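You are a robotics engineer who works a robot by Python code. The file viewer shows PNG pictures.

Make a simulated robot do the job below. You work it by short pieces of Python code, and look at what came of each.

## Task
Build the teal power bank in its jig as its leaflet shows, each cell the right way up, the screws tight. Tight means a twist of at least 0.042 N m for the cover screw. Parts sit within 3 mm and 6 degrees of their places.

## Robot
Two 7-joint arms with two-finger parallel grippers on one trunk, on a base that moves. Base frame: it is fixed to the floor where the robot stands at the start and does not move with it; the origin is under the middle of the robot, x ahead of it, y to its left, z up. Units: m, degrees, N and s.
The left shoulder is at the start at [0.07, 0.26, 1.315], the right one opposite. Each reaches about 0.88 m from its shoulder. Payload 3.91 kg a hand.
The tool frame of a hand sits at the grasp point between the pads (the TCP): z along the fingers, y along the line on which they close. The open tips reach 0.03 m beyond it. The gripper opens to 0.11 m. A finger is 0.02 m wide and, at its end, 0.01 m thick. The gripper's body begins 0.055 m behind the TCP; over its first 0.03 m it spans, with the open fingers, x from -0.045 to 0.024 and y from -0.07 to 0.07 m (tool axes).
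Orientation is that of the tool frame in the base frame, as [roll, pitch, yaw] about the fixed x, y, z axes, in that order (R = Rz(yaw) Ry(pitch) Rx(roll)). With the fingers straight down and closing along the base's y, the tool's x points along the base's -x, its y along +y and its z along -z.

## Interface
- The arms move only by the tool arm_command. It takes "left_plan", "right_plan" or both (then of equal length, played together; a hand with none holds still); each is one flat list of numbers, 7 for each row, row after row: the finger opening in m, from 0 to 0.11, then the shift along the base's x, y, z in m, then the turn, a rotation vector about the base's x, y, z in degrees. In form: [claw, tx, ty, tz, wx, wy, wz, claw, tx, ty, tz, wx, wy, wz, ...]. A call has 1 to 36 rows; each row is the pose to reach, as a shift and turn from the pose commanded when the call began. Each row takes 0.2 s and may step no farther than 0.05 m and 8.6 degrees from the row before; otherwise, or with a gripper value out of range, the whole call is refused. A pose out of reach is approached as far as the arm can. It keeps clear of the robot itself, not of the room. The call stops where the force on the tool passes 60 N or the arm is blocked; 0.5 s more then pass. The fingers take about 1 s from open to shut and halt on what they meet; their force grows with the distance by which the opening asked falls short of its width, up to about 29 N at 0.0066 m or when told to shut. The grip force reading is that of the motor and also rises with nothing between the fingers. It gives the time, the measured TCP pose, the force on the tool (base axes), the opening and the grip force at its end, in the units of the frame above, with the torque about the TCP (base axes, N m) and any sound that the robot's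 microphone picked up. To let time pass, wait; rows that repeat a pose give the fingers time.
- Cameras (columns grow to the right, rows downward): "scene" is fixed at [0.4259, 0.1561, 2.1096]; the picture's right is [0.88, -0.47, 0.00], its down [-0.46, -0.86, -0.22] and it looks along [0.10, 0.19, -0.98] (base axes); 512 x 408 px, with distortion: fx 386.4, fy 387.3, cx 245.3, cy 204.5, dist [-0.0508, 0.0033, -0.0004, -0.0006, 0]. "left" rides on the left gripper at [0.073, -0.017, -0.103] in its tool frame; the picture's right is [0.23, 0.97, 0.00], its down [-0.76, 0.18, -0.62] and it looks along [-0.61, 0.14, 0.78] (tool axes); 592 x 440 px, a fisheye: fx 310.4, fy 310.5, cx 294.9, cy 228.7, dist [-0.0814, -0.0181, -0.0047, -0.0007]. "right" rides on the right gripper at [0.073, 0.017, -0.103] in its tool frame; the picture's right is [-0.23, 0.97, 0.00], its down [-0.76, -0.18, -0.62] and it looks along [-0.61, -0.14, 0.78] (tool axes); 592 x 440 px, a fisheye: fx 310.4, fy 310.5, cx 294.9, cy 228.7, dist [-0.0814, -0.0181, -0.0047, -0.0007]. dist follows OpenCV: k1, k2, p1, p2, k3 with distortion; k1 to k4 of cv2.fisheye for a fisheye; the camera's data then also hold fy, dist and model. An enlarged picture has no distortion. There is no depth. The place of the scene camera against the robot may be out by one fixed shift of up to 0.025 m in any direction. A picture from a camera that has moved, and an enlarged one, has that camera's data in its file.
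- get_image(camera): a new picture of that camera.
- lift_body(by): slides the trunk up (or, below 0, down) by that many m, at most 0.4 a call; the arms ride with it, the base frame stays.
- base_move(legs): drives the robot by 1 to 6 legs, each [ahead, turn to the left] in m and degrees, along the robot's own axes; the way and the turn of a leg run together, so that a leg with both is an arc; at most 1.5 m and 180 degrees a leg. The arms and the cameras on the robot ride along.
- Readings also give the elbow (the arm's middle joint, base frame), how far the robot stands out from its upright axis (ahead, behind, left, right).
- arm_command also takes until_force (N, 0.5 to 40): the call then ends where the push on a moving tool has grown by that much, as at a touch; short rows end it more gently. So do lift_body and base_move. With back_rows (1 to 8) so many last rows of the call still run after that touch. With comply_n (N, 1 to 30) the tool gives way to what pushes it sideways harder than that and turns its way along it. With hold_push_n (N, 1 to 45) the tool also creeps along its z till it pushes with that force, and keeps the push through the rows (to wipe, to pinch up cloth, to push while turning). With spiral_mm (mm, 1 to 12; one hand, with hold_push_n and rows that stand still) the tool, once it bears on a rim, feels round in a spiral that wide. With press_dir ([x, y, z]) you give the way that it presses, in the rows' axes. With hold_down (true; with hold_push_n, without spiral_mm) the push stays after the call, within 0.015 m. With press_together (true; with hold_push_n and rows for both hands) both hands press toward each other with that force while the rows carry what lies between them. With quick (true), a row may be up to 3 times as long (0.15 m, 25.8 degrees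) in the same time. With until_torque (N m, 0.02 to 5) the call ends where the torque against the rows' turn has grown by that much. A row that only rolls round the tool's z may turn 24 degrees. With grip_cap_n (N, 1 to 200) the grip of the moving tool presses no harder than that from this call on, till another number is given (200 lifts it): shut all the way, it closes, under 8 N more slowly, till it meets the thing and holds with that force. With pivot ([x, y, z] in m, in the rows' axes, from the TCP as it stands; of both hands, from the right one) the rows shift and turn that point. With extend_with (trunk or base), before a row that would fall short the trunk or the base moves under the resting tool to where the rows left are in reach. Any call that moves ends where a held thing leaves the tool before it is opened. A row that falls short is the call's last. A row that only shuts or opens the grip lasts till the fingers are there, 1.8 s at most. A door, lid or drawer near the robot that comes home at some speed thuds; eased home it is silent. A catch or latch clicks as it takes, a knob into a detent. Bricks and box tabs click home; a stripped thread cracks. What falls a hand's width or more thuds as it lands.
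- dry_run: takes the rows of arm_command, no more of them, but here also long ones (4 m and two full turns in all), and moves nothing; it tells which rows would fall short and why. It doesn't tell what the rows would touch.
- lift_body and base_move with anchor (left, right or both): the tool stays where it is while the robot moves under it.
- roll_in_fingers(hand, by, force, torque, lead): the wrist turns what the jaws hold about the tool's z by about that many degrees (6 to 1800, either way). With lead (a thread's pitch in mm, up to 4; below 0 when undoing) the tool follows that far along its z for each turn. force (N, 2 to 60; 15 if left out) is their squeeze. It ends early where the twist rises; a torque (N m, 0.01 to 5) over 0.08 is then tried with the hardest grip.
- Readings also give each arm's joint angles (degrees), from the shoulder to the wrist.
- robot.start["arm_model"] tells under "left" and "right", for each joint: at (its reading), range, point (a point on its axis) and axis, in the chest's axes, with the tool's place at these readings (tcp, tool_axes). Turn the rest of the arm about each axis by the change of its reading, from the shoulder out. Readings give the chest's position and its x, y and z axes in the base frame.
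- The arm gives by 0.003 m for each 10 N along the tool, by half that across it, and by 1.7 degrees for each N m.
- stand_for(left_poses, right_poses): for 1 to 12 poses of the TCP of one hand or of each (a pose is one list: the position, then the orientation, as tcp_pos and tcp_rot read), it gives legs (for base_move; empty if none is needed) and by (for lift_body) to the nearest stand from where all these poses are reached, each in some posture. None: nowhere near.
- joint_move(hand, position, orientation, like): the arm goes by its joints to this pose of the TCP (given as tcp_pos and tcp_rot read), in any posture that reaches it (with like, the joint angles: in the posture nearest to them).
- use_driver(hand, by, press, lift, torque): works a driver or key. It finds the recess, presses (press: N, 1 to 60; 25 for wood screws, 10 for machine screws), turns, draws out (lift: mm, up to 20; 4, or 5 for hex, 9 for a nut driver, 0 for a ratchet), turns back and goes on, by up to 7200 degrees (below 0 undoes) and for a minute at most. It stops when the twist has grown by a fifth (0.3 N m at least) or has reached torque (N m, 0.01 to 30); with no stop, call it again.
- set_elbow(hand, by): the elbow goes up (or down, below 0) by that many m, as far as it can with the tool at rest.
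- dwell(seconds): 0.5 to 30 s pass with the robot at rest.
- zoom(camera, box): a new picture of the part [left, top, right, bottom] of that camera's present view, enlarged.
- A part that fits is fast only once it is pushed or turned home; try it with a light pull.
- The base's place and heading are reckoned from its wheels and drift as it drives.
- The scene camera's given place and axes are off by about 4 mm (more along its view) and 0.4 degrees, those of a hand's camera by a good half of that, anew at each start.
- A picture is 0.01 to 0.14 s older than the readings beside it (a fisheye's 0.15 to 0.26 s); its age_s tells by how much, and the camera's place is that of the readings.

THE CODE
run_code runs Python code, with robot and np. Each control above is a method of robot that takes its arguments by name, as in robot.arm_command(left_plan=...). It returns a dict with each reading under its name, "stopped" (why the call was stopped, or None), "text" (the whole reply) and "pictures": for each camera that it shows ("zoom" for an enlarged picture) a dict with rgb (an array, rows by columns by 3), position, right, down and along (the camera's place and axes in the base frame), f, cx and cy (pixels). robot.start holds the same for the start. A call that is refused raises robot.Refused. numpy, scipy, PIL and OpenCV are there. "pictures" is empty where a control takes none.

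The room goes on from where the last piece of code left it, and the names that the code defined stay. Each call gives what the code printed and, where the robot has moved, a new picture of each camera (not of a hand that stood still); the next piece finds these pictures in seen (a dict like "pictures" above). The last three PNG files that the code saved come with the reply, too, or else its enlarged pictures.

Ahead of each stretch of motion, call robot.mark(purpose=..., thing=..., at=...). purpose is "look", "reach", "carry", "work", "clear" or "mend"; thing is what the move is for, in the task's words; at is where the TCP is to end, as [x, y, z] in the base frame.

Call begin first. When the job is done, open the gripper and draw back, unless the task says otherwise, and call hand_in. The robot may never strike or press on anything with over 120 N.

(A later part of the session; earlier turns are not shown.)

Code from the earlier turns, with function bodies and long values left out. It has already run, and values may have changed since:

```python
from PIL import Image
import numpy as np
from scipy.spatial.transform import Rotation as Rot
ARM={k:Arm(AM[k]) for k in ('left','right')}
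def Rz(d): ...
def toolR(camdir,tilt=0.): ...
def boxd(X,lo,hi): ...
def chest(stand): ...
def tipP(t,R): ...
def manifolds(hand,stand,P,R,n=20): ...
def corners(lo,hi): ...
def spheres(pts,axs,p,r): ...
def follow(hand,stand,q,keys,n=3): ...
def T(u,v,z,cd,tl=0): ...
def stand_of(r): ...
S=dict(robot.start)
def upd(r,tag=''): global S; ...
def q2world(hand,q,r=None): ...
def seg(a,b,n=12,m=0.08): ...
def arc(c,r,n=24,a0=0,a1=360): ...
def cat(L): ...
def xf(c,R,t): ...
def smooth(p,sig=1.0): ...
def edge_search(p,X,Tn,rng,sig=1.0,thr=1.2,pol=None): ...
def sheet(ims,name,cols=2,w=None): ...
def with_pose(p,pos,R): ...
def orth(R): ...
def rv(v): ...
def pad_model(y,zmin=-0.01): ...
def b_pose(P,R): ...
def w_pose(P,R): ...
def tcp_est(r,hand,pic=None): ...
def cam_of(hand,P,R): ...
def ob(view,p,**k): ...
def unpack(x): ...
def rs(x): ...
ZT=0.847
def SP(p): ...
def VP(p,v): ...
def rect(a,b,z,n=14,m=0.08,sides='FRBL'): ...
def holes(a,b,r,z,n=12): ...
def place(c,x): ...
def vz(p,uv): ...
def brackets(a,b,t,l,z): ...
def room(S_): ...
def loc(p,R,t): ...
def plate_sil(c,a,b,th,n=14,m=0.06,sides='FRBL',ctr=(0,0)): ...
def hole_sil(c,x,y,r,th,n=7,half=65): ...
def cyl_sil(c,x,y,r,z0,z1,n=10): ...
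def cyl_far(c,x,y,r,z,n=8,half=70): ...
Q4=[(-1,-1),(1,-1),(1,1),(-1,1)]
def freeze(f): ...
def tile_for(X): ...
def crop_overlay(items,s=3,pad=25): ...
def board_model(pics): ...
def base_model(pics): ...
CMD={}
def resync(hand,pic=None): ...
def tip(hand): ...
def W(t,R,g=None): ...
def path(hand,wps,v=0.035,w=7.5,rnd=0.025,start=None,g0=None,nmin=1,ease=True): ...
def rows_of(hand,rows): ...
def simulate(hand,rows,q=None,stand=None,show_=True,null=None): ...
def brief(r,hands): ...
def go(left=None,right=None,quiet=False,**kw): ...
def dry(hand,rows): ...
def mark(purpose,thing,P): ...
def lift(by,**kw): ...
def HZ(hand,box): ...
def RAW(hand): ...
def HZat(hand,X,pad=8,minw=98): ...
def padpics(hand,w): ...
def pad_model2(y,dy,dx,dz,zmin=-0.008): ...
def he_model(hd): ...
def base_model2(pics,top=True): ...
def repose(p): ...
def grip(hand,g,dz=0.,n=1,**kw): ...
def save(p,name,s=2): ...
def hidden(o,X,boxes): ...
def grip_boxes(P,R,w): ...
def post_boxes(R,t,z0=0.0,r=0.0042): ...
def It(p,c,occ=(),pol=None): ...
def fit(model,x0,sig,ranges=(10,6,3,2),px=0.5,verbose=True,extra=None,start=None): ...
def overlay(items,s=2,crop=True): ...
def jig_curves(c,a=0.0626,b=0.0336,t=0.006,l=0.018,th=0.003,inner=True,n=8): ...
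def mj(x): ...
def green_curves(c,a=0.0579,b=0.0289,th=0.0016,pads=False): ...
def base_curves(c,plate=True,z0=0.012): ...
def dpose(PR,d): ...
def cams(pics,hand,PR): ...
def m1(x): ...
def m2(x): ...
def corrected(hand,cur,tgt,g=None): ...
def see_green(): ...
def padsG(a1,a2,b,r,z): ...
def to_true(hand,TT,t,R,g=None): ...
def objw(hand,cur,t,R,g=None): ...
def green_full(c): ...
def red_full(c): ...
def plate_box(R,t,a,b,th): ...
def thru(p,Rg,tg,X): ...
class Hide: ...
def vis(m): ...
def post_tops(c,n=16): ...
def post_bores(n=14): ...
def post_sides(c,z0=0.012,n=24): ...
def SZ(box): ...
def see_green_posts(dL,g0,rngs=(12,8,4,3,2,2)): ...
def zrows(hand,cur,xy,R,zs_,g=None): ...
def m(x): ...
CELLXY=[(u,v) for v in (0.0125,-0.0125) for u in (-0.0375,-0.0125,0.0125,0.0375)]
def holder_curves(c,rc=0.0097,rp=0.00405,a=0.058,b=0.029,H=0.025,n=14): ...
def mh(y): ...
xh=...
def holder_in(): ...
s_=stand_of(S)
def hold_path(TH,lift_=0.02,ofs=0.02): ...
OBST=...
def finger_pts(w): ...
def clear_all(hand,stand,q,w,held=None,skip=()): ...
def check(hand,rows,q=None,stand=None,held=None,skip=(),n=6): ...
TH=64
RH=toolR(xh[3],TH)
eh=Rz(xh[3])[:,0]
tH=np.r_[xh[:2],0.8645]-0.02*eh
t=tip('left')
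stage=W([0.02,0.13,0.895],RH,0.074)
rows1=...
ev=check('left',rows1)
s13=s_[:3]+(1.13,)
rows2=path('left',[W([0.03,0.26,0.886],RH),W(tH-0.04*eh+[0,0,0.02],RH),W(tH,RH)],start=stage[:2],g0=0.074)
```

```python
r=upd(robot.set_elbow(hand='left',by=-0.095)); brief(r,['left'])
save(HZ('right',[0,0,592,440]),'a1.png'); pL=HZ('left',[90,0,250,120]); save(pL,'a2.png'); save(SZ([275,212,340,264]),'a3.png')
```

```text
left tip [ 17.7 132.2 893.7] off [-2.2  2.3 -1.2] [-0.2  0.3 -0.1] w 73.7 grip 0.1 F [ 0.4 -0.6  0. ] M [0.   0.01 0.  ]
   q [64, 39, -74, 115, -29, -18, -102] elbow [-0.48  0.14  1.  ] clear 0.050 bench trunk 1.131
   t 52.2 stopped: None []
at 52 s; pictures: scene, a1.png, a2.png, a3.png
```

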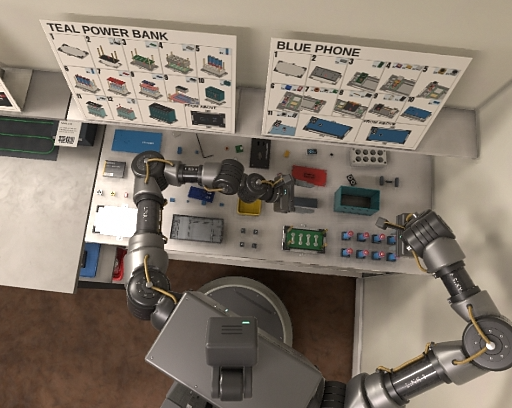

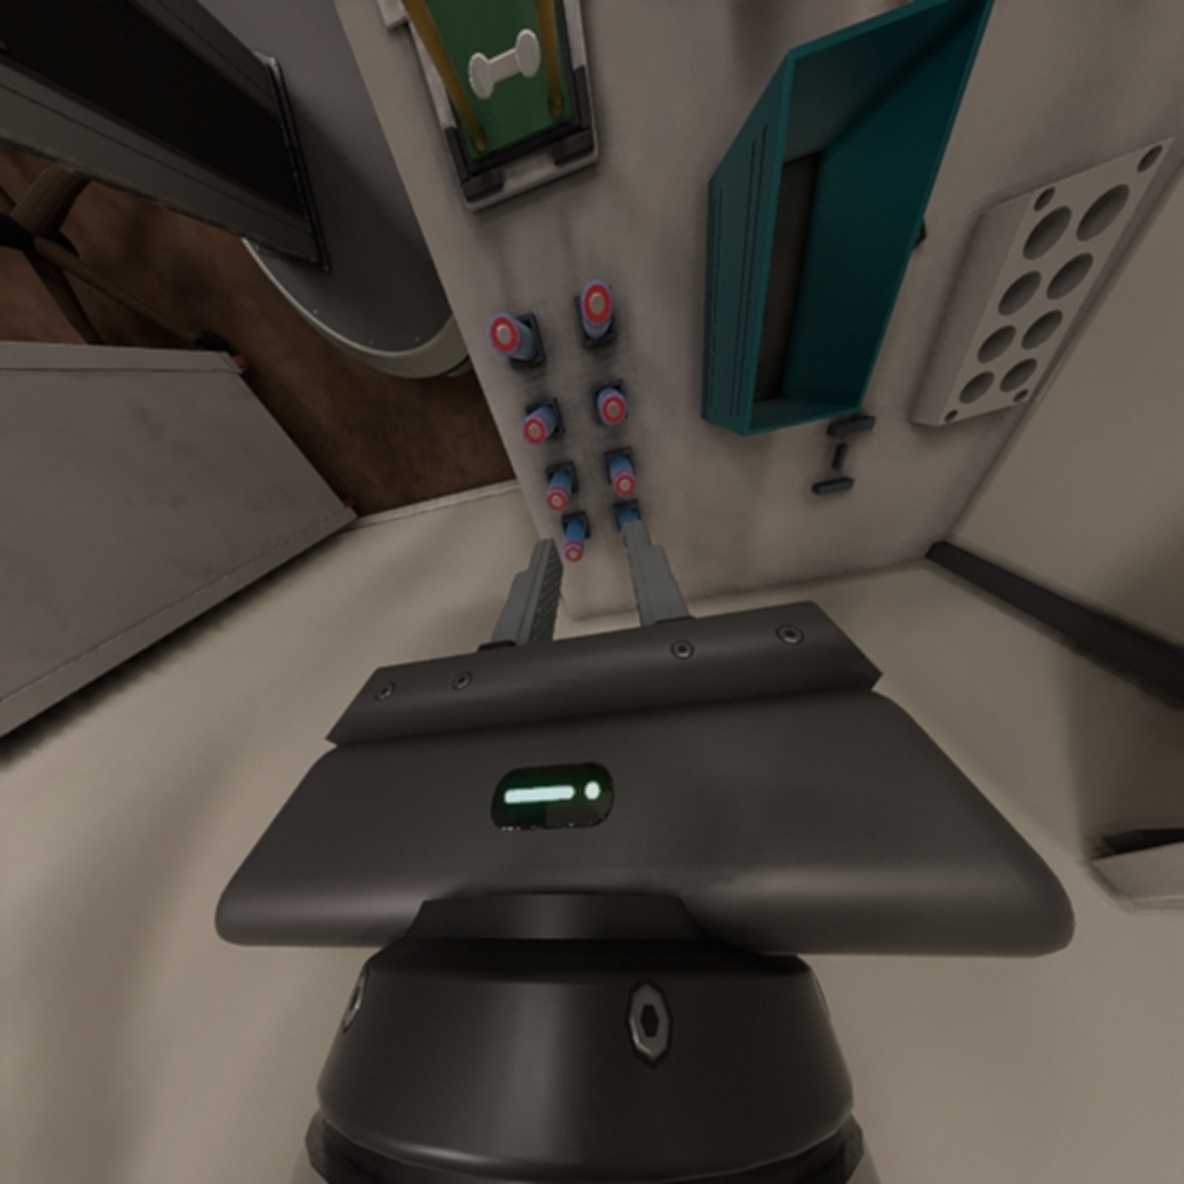

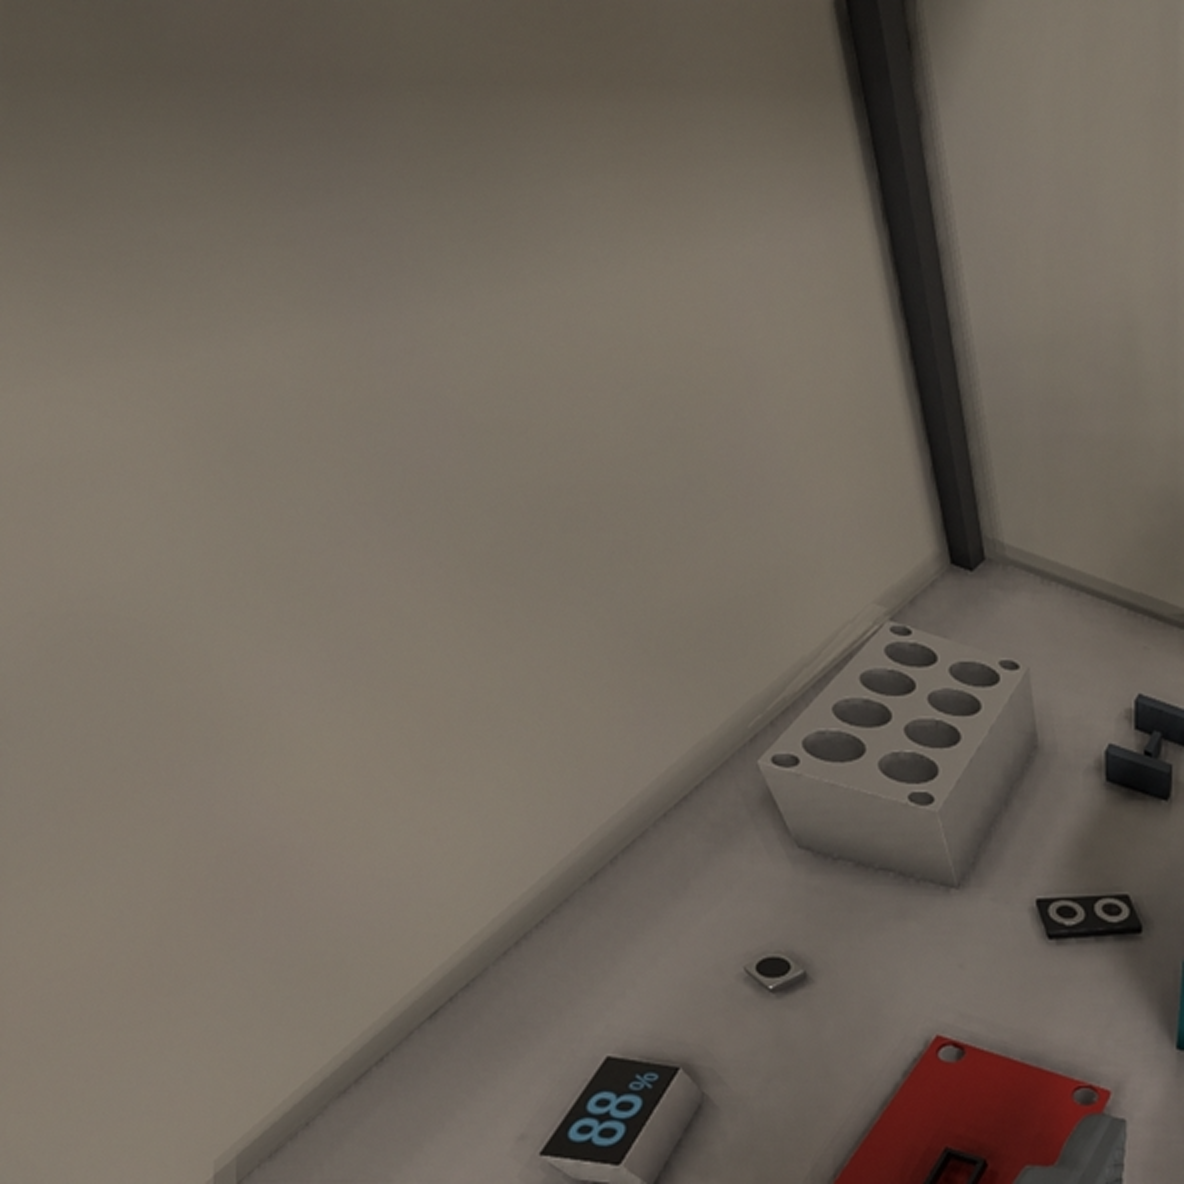

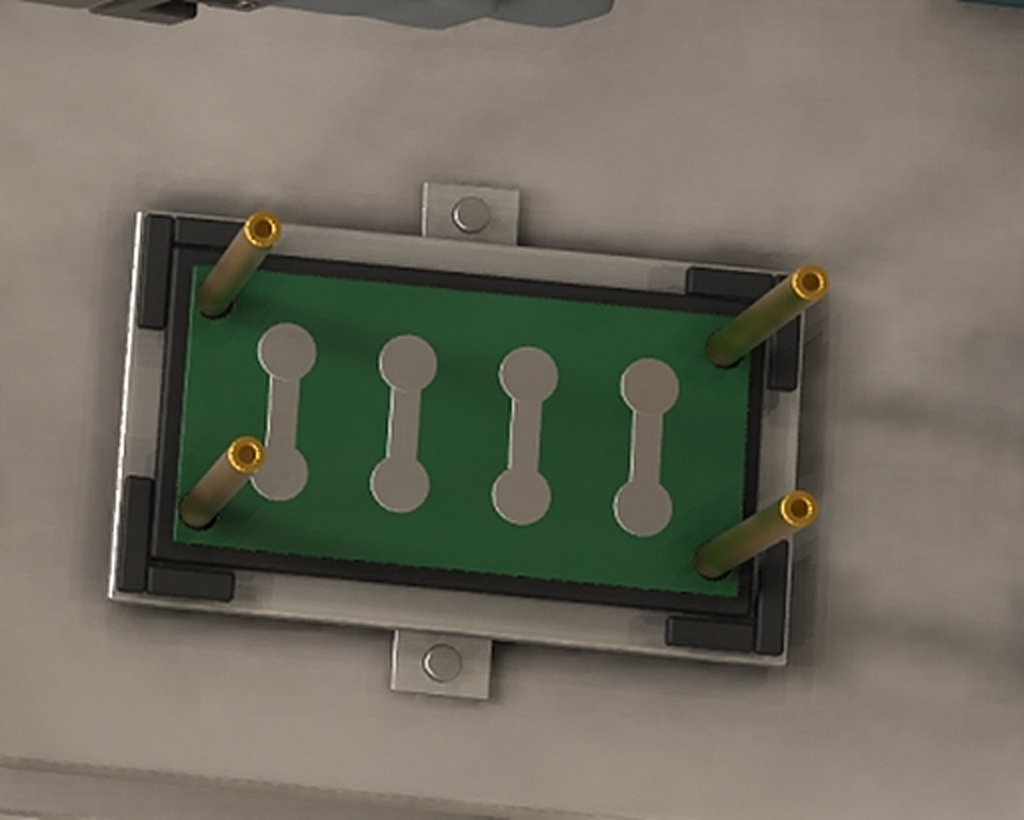

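```python
rows2=path('left',[W([0.035,0.255,0.891],RH),W(tH-0.035*eh+[0,-0.002,0.023],RH)],v=0.025,rnd=0.03)
ev=check('left',rows2); dry('left',rows2)
r=go(left=rows2+[rows2[-1]])
```

```text
left 12 rows err 0.0000 margin 31 end [  75.   14.  -78.   56.  -30.   11. -115.] [-0.31  0.14  1.04] red 15@6 back 15@11 display 21@5 shelf 31@11 postsL 38@0 bench 42@11
left dry: every row is in reach
left tip [147.  300.1 887.9] off [-2.1  1.6  0.4] [-0.3  0.2 -0.2] w 73.7 grip 0.0 F [ 0.1  0.4 -0.1] M [-0.   -0.01  0.03]
   q [75, 14, -78, 55, -31, 12, -115] elbow [-0.31  0.15  1.04] clear 0.013 back trunk 1.131
   t 55.2 stopped: None ["left joints allow a turn about the tool's z of: [110.0, -360.0]"]
at 55 s; pictures: scene, left
```

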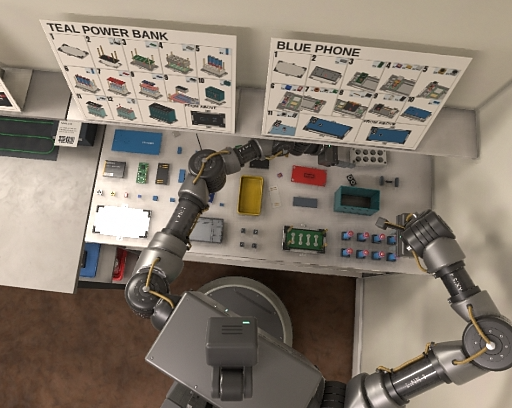

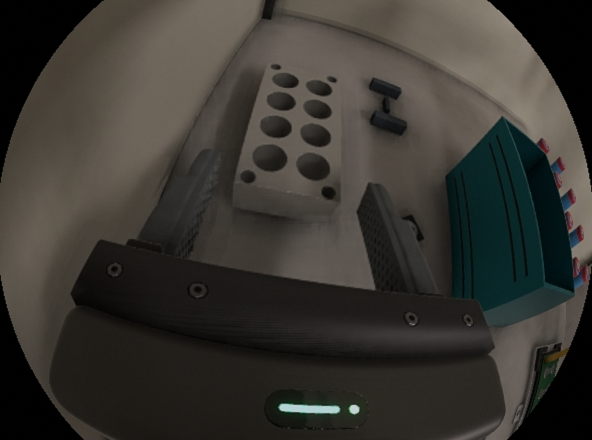

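```python
phd=HZ('left',[222,52,356,228])
def mh2(y):
    R=rv([y[4],y[5],0])@Rz(y[3]); t=y[:3]
    return [It(phd,xf(cat([arc([u,v,0],y[6],16) for u,v in CELLXY]+[arc([sx*0.053,sy*0.022,0],y[7],10) for sx,sy in Q4]),R,t)),It(phd,xf(rect(y[8],y[9],0,16),R,t)),It(phd,xf(rect(y[8],y[9],-y[10],16,0.1,'L'),R,t))]
y,sd=fit(mh2,[xh[0]+0.002,xh[1]-0.001,xh[2]+0.002,xh[3],0,0,0.00965,0.004,0.058,0.029,0.025],[0.003,0.003,0.003,0.5,0.3,0.3,0.0005,0.0005,0.0005,0.0005,0.002],ranges=(14,10,6,4,3,2,2)); print(y*1000,sd*1000)
Image.fromarray(overlay(mh2(y),2)[0]).save('a1.png')
```

```text
fit: 233 edges, median 0.15 px, inliers 98% | 168:0.14 49:0.23 16:0.03
[ 206.1235  302.9771  878.4626 3771.8361  262.463  -146.58      9.7582    4.0689   57.5551   28.9437   28.2068] [ 0.1593  0.0218  0.1567 33.3594 85.3518 68.4408  0.0214  0.0343  0.0671  0.0505  0.177 ]
at 55 s; pictures: a1.png
```

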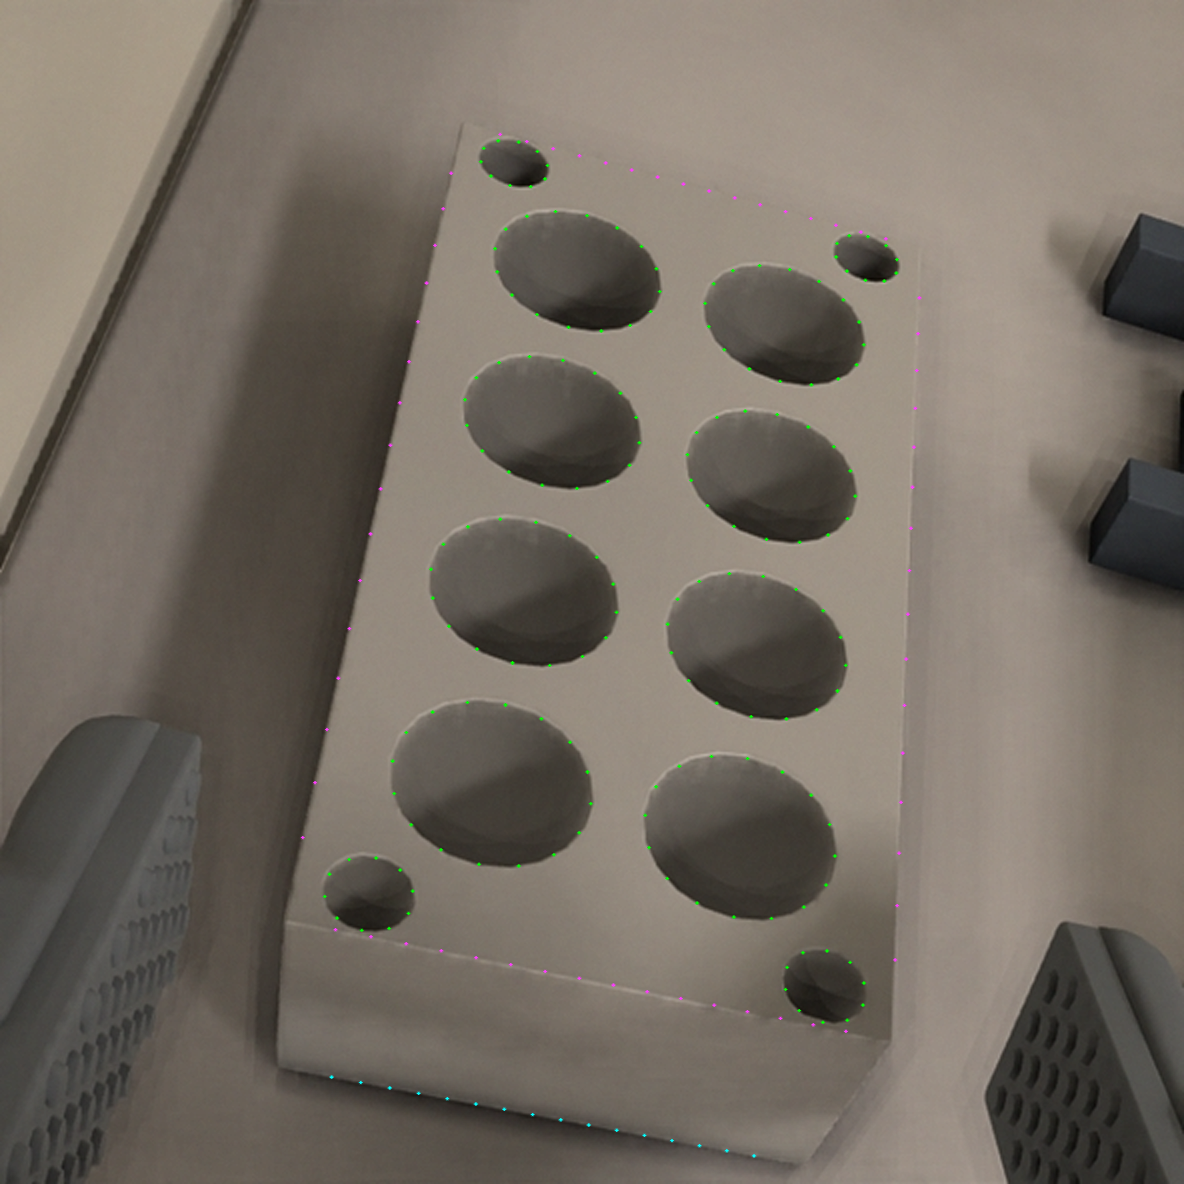

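```python
HOLD=dict(rc=0.00975,rp=0.00407,a=0.05755,b=0.02895,H=0.028)
curH=(y[:3].copy(),Rz(y[3])); RH=toolR(y[3],TH); eh=Rz(y[3])[:,0]; tH=y[:3]-0.014*eh-[0,0,0.012]
rows=path('left',[W(tH-0.015*eh+[0,0,0.008],RH,0.07),W(tH,RH,0.068)],v=0.012,rnd=0.008); check('left',rows)
r=go(left=rows)
r=grip('left',0.0)
```

```text
left 6 rows err 0.0000 margin 27 end [  75.    4.  -80.   39.  -28.   17. -118.] [-0.25  0.12  1.04] back 12@5 bench 21@5 red 24@2 display 31@0 shelf 32@0 shell 55@2
left tip [190.9 303.8 866.5] off [-1.2  2.1  0.2] [-0.5  0.3 -0.5] w 68.6 grip 0.0 F [-0.6  0.3  0.1] M [-0.02 -0.05  0.01]
   q [76, 4, -81, 37, -28, 19, -118] elbow [-0.25  0.12  1.04] clear 0.009 back trunk 1.131
   t 57.2 stopped: None ["left joints allow a turn about the tool's z of: [110.0, -360.0]"]
left tip [188.3 302.7 865.9] off [-3.8  1.  -0.4] [-0.6  0.3 -0.6] w 57.8 grip 29.0 F [ 0.2 -0.2  0.1] M [-0.03 -0.02  0.  ]
   q [76, 4, -81, 37, -28, 19, -118] elbow [-0.25  0.12  1.04] clear 0.010 back trunk 1.131
   t 58.3 stopped: None ['left_mean force: [-0.03, 0.17, 0.38]', 'right_mean force: [-0.16, 0.07, -0.16]', "left joints allow a turn about the tool's z of: [110.0, -360.0]"]
at 58 s; pictures: scene, left
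```

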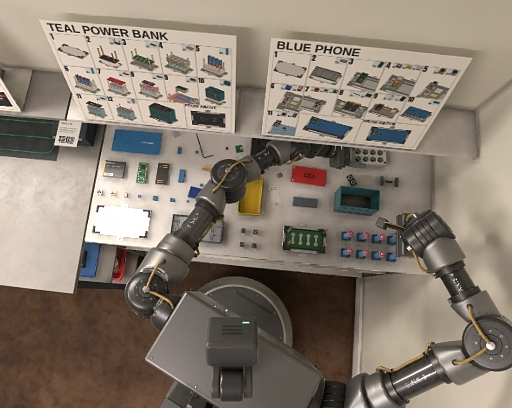

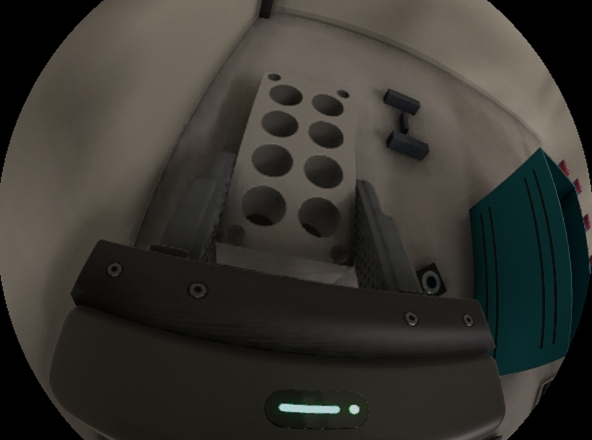

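```python
s_=stand_of(S)
qR0=np.array(S['right_joint angles'],float)
def seq(hand,stn,q,keys):
    o=follow(hand,stn,q,keys,4)
    if o is None: return None
    return o
res=[]
for z in (1.25,1.32,1.38,1.42):
    stn=s_[:3]+(z,)
    kR0=T(.19,.027,.893,180); kL0=T(0.0,0.015,.915,0)
    MR=[m for mm in manifolds('right',stn,tipP(*kR0),kR0[1],10) for m in mm[1::4] if m[1]>8 and m[0][2]<-80 and m[0][4]<0]
    ML=[m for mm in manifolds('left',stn,tipP(*kL0),kL0[1],10) for m in mm[1::4] if m[1]>8 and m[0][2]<-80 and m[0][4]<0]
    for C in [(0.0,0.0,1.03),(-0.04,0.02,1.03),(0.0,-0.06,1.03),(-0.04,-0.04,1.03),(0.04,0.0,1.03)]:
        for ph_ in (180,165,150):
            e=np.array([np.cos(np.radians(ph_)),np.sin(np.radians(ph_)),0])
            bR=bL=(-1,None)
            for m_ in MR:
                o=seq('right',stn,m_[0],[kR0,T(.19,.027,.97,180),(np.array(C)-0.011*e,toolR(ph_,90))])
                if o: s=min(min(a[1]/400,a[2]) for a in o); bR=max(bR,(s,o),key=lambda a:a[0])
            for m_ in ML:
                o=seq('left',stn,m_[0],[kL0,T(0,.015,.99,0),(np.array(C)+0.06*e,toolR(ph_-180,90)),(np.array(C)+0.012*e,toolR(ph_-180,90))])
                if o: s=min(min(a[1]/400,a[2]) for a in o); bL=max(bL,(s,o),key=lambda a:a[0])
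            res.append((min(bR[0],bL[0]),z,C,ph_,bR,bL))
res.sort(key=lambda a:-a[0])
for a in res[:10]: print(round(a[0],3),a[1:4],'R %.3f'%a[4][0],a[4][1][0][0].round(0),a[4][1][-1][0].round(0),a[4][1][-1][4].round(2),'L %.3f'%a[5][0],a[5][1][-1][0].round(0))
```

```text
0.035 (1.42, (-0.04, 0.02, 1.03), 180) R 0.035 [  83.   12. -133.   76.  -45.    3. -137.] [  57.   21. -101.   66.  -14.   65. -140.] [ 0.29 -0.21  1.22] L 0.038 [  38.   41. -102.  104.   31.   12. -138.]
0.027 (1.38, (-0.04, 0.02, 1.03), 180) R 0.027 [  89.   13. -134.   83.  -46.    4. -133.] [  60.   25. -101.   74.  -10.   61. -134.] [ 0.31 -0.21  1.2 ] L 0.038 [  39.   44.  -99.  111.   27.    7. -139.]
0.026 (1.42, (0.0, 0.0, 1.03), 180) R 0.026 [  83.   12. -133.   76.  -45.    3. -137.] [  57.   26. -102.   68.  -14.   68. -142.] [ 0.31 -0.23  1.22] L 0.038 [  38.   36. -102.  103.   31.    7. -139.]
0.022 (1.42, (0.04, 0.0, 1.03), 180) R 0.022 [  83.   12. -133.   76.  -45.    3. -137.] [  59.   27. -103.   63.  -16.   74. -144.] [ 0.32 -0.23  1.23] L 0.038 [  40.   30. -103.   99.   32.    5. -138.]
0.02 (1.42, (-0.04, 0.02, 1.03), 165) R 0.020 [  69.   18. -101.   71.  -67.  -13. -154.] [  39.   27.  -69.   78.  -36.   43. -154.] [ 0.29 -0.29  1.15] L 0.038 [  44.   41. -101.   96.   18.   28. -133.]
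0.02 (1.42, (-0.04, -0.04, 1.03), 180) R 0.020 [  74.   17. -112.   73.  -60.   -7. -148.] [  49.   28.  -86.   78.  -36.   56. -156.] [ 0.31 -0.26  1.19] L 0.038 [  32.   40. -102.  110.   32.    8. -147.]
0.016 (1.38, (0.0, 0.0, 1.03), 180) R 0.016 [  74.   20. -102.   77.  -70.  -11. -148.] [  53.   27.  -77.   70.  -53.   60. -163.] [ 0.31 -0.24  1.17] L 0.038 [  39.   38.  -99.  110.   27.    2. -141.]
0.015 (1.42, (0.0, 0.0, 1.03), 165) R 0.015 [  69.   18. -101.   71.  -67.  -13. -154.] [  39.   32.  -69.   79.  -37.   47. -155.] [ 0.32 -0.31  1.17] L 0.038 [  44.   36. -101.   96.   18.   23. -133.]
0.014 (1.38, (-0.04, -0.04, 1.03), 180) R 0.014 [  74.   20. -102.   77.  -70.  -11. -148.] [  46.   30.  -75.   84.  -45.   50. -156.] [ 0.32 -0.27  1.15] L 0.038 [  32.   43.  -97.  118.   27.    3. -148.]
0.014 (1.32, (-0.04, 0.02, 1.03), 180) R 0.014 [  97.   14. -134.   90.  -47.    6. -129.] [  65.   29. -100.   85.   -7.   56. -127.] [ 0.34 -0.22  1.17] L 0.031 [  51.   47. -108.  121.   32.   -1. -136.]
at 58 s; pictures: none, as the robot has not moved
```

```python
P_,R_=CMD['left']
def held_pts(cur,lo,hi,hand):
    P,R=CMD[hand]; X=corners(lo,hi); X=np.vstack([X,corners(lo,[0,hi[1],hi[2]])])@cur[1].T+cur[0]; return (X-P)@R
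hp=held_pts(curH,[-0.058,-0.029,-0.028],[0.058,0.029,0],'left')
def ho(u,v,z,yaw=None): return objw('left',curH,[u,v,z],curH[1] if yaw is None else Rz(yaw))
z0=curH[0][2]
rowsA=path('left',[ho(curH[0][0]-0.004,curH[0][1]-0.002,z0+0.022),ho(0.04,0.275,z0+0.024),ho(0.018,0.22,z0+0.026,1),ho(0.018,0.13,z0+0.04,0)],v=0.028,rnd=0.015)
ev=check('left',rowsA,held=hp,n=8)
q=ev[-1][0]; qr=np.array(S['right_joint angles'],float)
for z in (1.17,1.21,1.25,1.3,1.35,1.42):
    stn=s_[:3]+(z,); print(z,end=' '); q=check('left',[rowsA[-1]],q=q,stand=stn,held=hp,n=2)[-1][0]; qr=check('right',[CMD['right']+(0.036,)],q=qr,stand=stn,n=1)[-1][0]
rowsB=path('left',[ho(0.01,0.10,0.985,0),ho(0.004,0.002,0.99,0),ho(0.004,0.002,0.89,0)],start=rowsA[-1][:2],rnd=0.01)
ev=check('left',rowsB,q=q,stand=stn,held=hp,skip=('postsL','postsR'))
```

```text
left 14 rows err 0.0000 margin 28 end [  65.   42.  -73.  115.  -31.  -14. -102.] [-0.5   0.14  1.01] red 8@5 display 13@5 back 13@0 shell 19@10 bench 29@0 shelf 30@1 postsL 39@13 tray 39@9
1.17 left 1 rows err 0.0000 margin 31 end [  60.   41.  -74.  113.  -27.  -13. -108.] [-0.5   0.13  1.03] shell 19@0 red 36@0
right 1 rows err 0.0000 margin 14 end [ 123.   27. -121.  101.  -70.   26. -135.] [ 0.33 -0.22  1.35] wall 48@0
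1.21 left 1 rows err 0.0000 margin 35 end [  56.   40.  -76.  109.  -23.  -12. -114.] [-0.5   0.12  1.04] shell 19@0 red 36@0
right 1 rows err 0.0000 margin 17 end [ 119.   27. -122.  102.  -67.   21. -134.] [ 0.33 -0.21  1.36] wall 41@0
1.25 left 1 rows err 0.0000 margin 39 end [  52.   39.  -77.  105.  -20.  -10. -120.] [-0.49  0.11  1.06] shell 19@0 red 36@0
right 1 rows err 0.0000 margin 19 end [ 115.   27. -123.  102.  -65.   17. -133.] [ 0.34 -0.2   1.38] wall 37@0
1.3 left 1 rows err 0.0000 margin 46 end [  48.   37.  -78.   98.  -15.   -6. -125.] [-0.49  0.09  1.09] shell 19@0 red 36@0
right 1 rows err 0.0000 margin 22 end [ 109.   27. -125.  101.  -62.   12. -134.] [ 0.34 -0.19  1.4 ] wall 34@0
1.35 left 1 rows err 0.0000 margin 42 end [  44.   34.  -80.   90.  -12.   -1. -130.] [-0.48  0.08  1.12] shell 19@0 red 36@0
right 1 rows err 0.0000 margin 21 end [ 103.   26. -126.   98.  -58.    8. -135.] [ 0.34 -0.18  1.41] wall 34@0
1.42 left 1 rows err 0.0000 margin 36 end [  40.   29.  -82.   77.   -8.    7. -136.] [-0.45  0.06  1.16] shell 19@0 red 36@0
right 1 rows err 0.0000 margin 19 end [  95.   24. -128.   92.  -54.    3. -137.] [ 0.33 -0.17  1.43] wall 39@0
left 10 rows err 0.0000 margin 28 end [  28.   30.  -85.   90.    3.   -5. -144.] [-0.48  0.01  1.12] shell 20@0 screws 29@9 bench 32@9 tray 42@9 red 46@0 cells 65@9
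at 58 s; pictures: none, as the robot has not moved
```

```python
def see_holder(hand,guess,sig=(0.002,1.0),rngs=(14,10,6,4,3,2,2),p=None):
    p=p or HZat(hand,guess[0]+corners([-0.058,-0.029,-0.0],[0.058,0.029,0])@guess[1].T,10); gb=grip_boxes(*CMD[hand],S[hand+'_width'])
    def m(y):
        R=rv(y[3:6])@guess[1]; t=y[:3]
        return [It(p,xf(holder_curves(None,HOLD['rc'],HOLD['rp'],HOLD['a'],HOLD['b'],n=16),R,t),gb)]
    y,sd=fit(m,np.r_[guess[0],0,0,0],[sig[0]]*3+[sig[1]]*3,ranges=rngs); return (y[:3],rv(y[3:6])@guess[1]),m(y)
def in_tool(hand,pose_): P,R=CMD[hand]; return (pose_[0]-P)@R,R.T@pose_[1]
def from_tool(hand,rel,PR=None): P,R=PR or CMD[hand]; return P+R@rel[0],R@rel[1]
def rvd(R): return np.degrees(Rot.from_matrix(R).as_rotvec())
curH,_=see_holder('left',curH); print(curH[0]*1000,rvd(curH[1])); relH=in_tool('left',curH); z0=curH[0][2]
mark('carry','cell holder',tipP([-0.010,0.002,0.878],toolR(0,TH)))
r=go(left=path('left',[ho(curH[0][0]-0.006,curH[0][1]-0.003,z0+0.025)],v=0.012))
g=from_tool('left',relH); curH,mm=see_holder('left',g,(0.002,2.0)); print((curH[0]-g[0])*1000,rvd(curH[1])); Image.fromarray(overlay(mm,1)[0]).save('a1.png')
if np.abs(rvd(curH[1])[:2]).max()<2.5:
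    relH=in_tool('left',curH)
    rowsA=path('left',[ho(0.04,0.275,z0+0.027,3),ho(0.016,0.22,z0+0.029,1),ho(0.016,0.13,z0+0.042,0)],v=0.028,rnd=0.015); check('left',rowsA,held=hp,n=8)
    r=go(left=rowsA)
```

```text
fit: 194 edges, median 0.18 px, inliers 91% | 194:0.18
[206.5751 302.6107 877.9691] [ 0.5461 -0.1239  3.2889]
left tip [182.4 300.  889.9] off [-3.7  1.3 -1.4] [-0.6  0.4 -0.5] w 57.8 grip 29.1 F [-0.2 -0.2 -1. ] M [0.01 0.06 0.01]
   q [77, 7, -80, 44, -30, 16, -116] elbow [-0.26  0.13  1.05] clear 0.012 back trunk 1.131
   t 59.4 stopped: None ["left joints allow a turn about the tool's z of: [110.0, -350.0]"]
fit: 209 edges, median 0.29 px, inliers 83% | 209:0.29
[ 0.066  -0.0375 -0.0949] [ 0.5425 -0.1962  3.3173]
left 13 rows err 0.0000 margin 28 end [  65.   42.  -73.  116.  -32.  -14. -101.] [-0.5   0.14  1.01] red 11@3 display 16@4 back 17@0 shell 21@9 shelf 27@0 postsL 41@12 tray 43@8 bench 46@0
left tip [ -1.5 131.7 908.6] off [-3.   1.6 -0.1] [-0.5 -0.1 -0.1] w 57.8 grip 29.2 F [ 0.7 -0.2 -0.8] M [-0.01  0.02  0.02]
   q [65, 42, -73, 116, -32, -13, -101] elbow [-0.5   0.14  1.01] clear 0.053 shelf trunk 1.131
   t 62.4 stopped: None ["left joints allow a turn about the tool's z of: [70.0, -280.0]"]
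at 62 s; pictures: scene, left, a1.png
```

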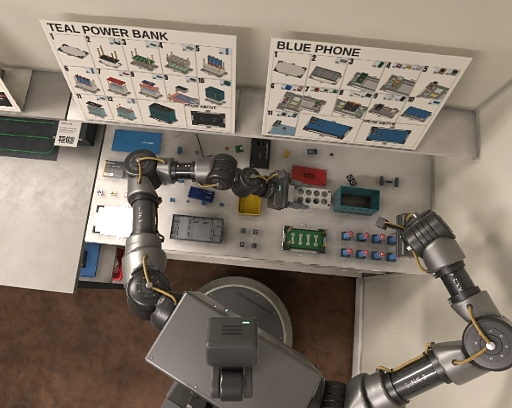

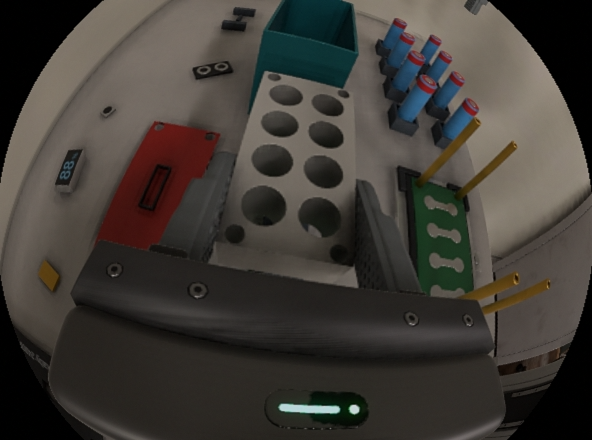

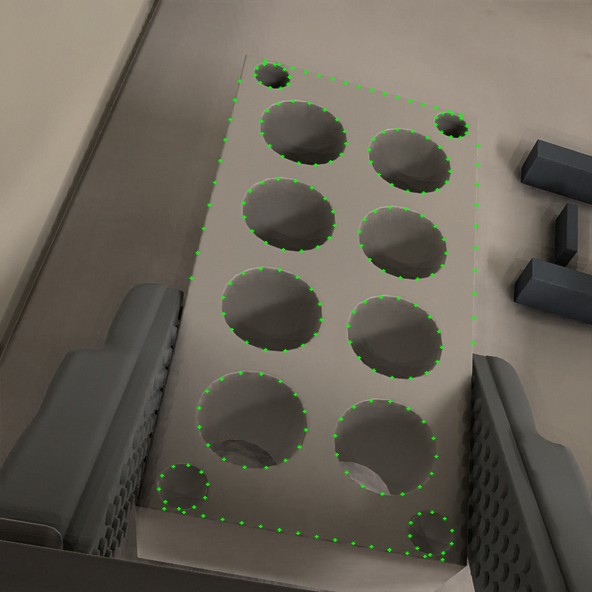

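```python
r=lift(0.28,anchor='both')
curH=from_tool('left',relH)
rowsB=path('left',[ho(0.012,0.11,0.985,0),ho(0.006,0.001,0.992,-0.2),ho(0.006,0.001,0.984,-0.2)],v=0.028,rnd=0.01)
ev=check('left',rowsB,held=hp)
r=go(left=rowsB+[rowsB[-1]]*2)
```

```text
left tip [ -0.8 129.  907.1] off [-2.3 -0.9 -1.6] [-0.6 -0.1 -0.3] w 57.8 grip 29.3 F [-0.6  0.1 -1.3] M [-0.02 -0.    0.01]
   q [41, 31, -82, 79, -8, 6, -133] elbow [-0.46  0.06  1.15] clear 0.060 bench trunk 1.408
right tip [239.4   1.2 999.6] off [-0.6  1.  -0.4] [ 0.4 -0.1 -0.2] w 35.6 grip 0.1 F [ 0.  -0.6 -0.1] M [ 0.03  0.02 -0.06]
   q [96, 24, -128, 94, -54, 4, -137] elbow [ 0.34 -0.17  1.43] clear 0.038 wall trunk 1.408
   t 67.1 stopped: None []
left 9 rows err 0.0000 margin 33 end [  35.   36.  -84.  110.   -3.  -20. -136.] [-0.5   0.04  1.15] postsR 7@8 postsL 8@8 shell 22@0 red 45@0 tray 61@0 shelf 61@2
left tip [-11.8   1.9 971.9] off [-3.3  1.  -0.8] [-0.5 -0.1 -0.5] w 57.8 grip 29.1 F [ 0.2 -0.1 -0.7] M [ 0.02 -0.01 -0.04]
   q [35, 36, -83, 110, -4, -18, -136] elbow [-0.51  0.04  1.15] clear 0.125 bench trunk 1.408
   t 69.4 stopped: None ['left_mean force: [0.29, -0.13, -0.46]', 'right_mean force: [0.27, 0.17, 0.55]', "left joints allow a turn about the tool's z of: [40.0, -330.0]"]
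at 69 s; pictures: scene, left
```

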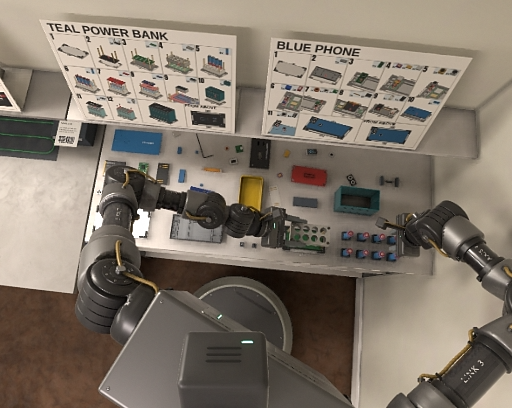

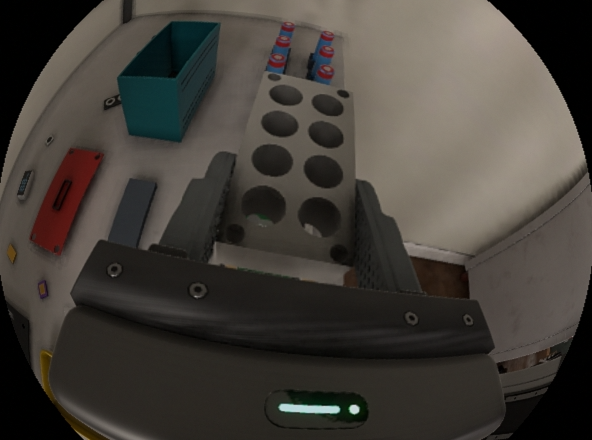

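```python
ps=SZ([270,205,355,273]); save(ps,'a1.png'); pn=HZ('left',[205,190,370,300]); save(pn,'a2.png'); save(HZ('right',[150,0,330,70]),'a3.png')
```

```text
at 69 s; pictures: a1.png, a2.png, a3.png
```

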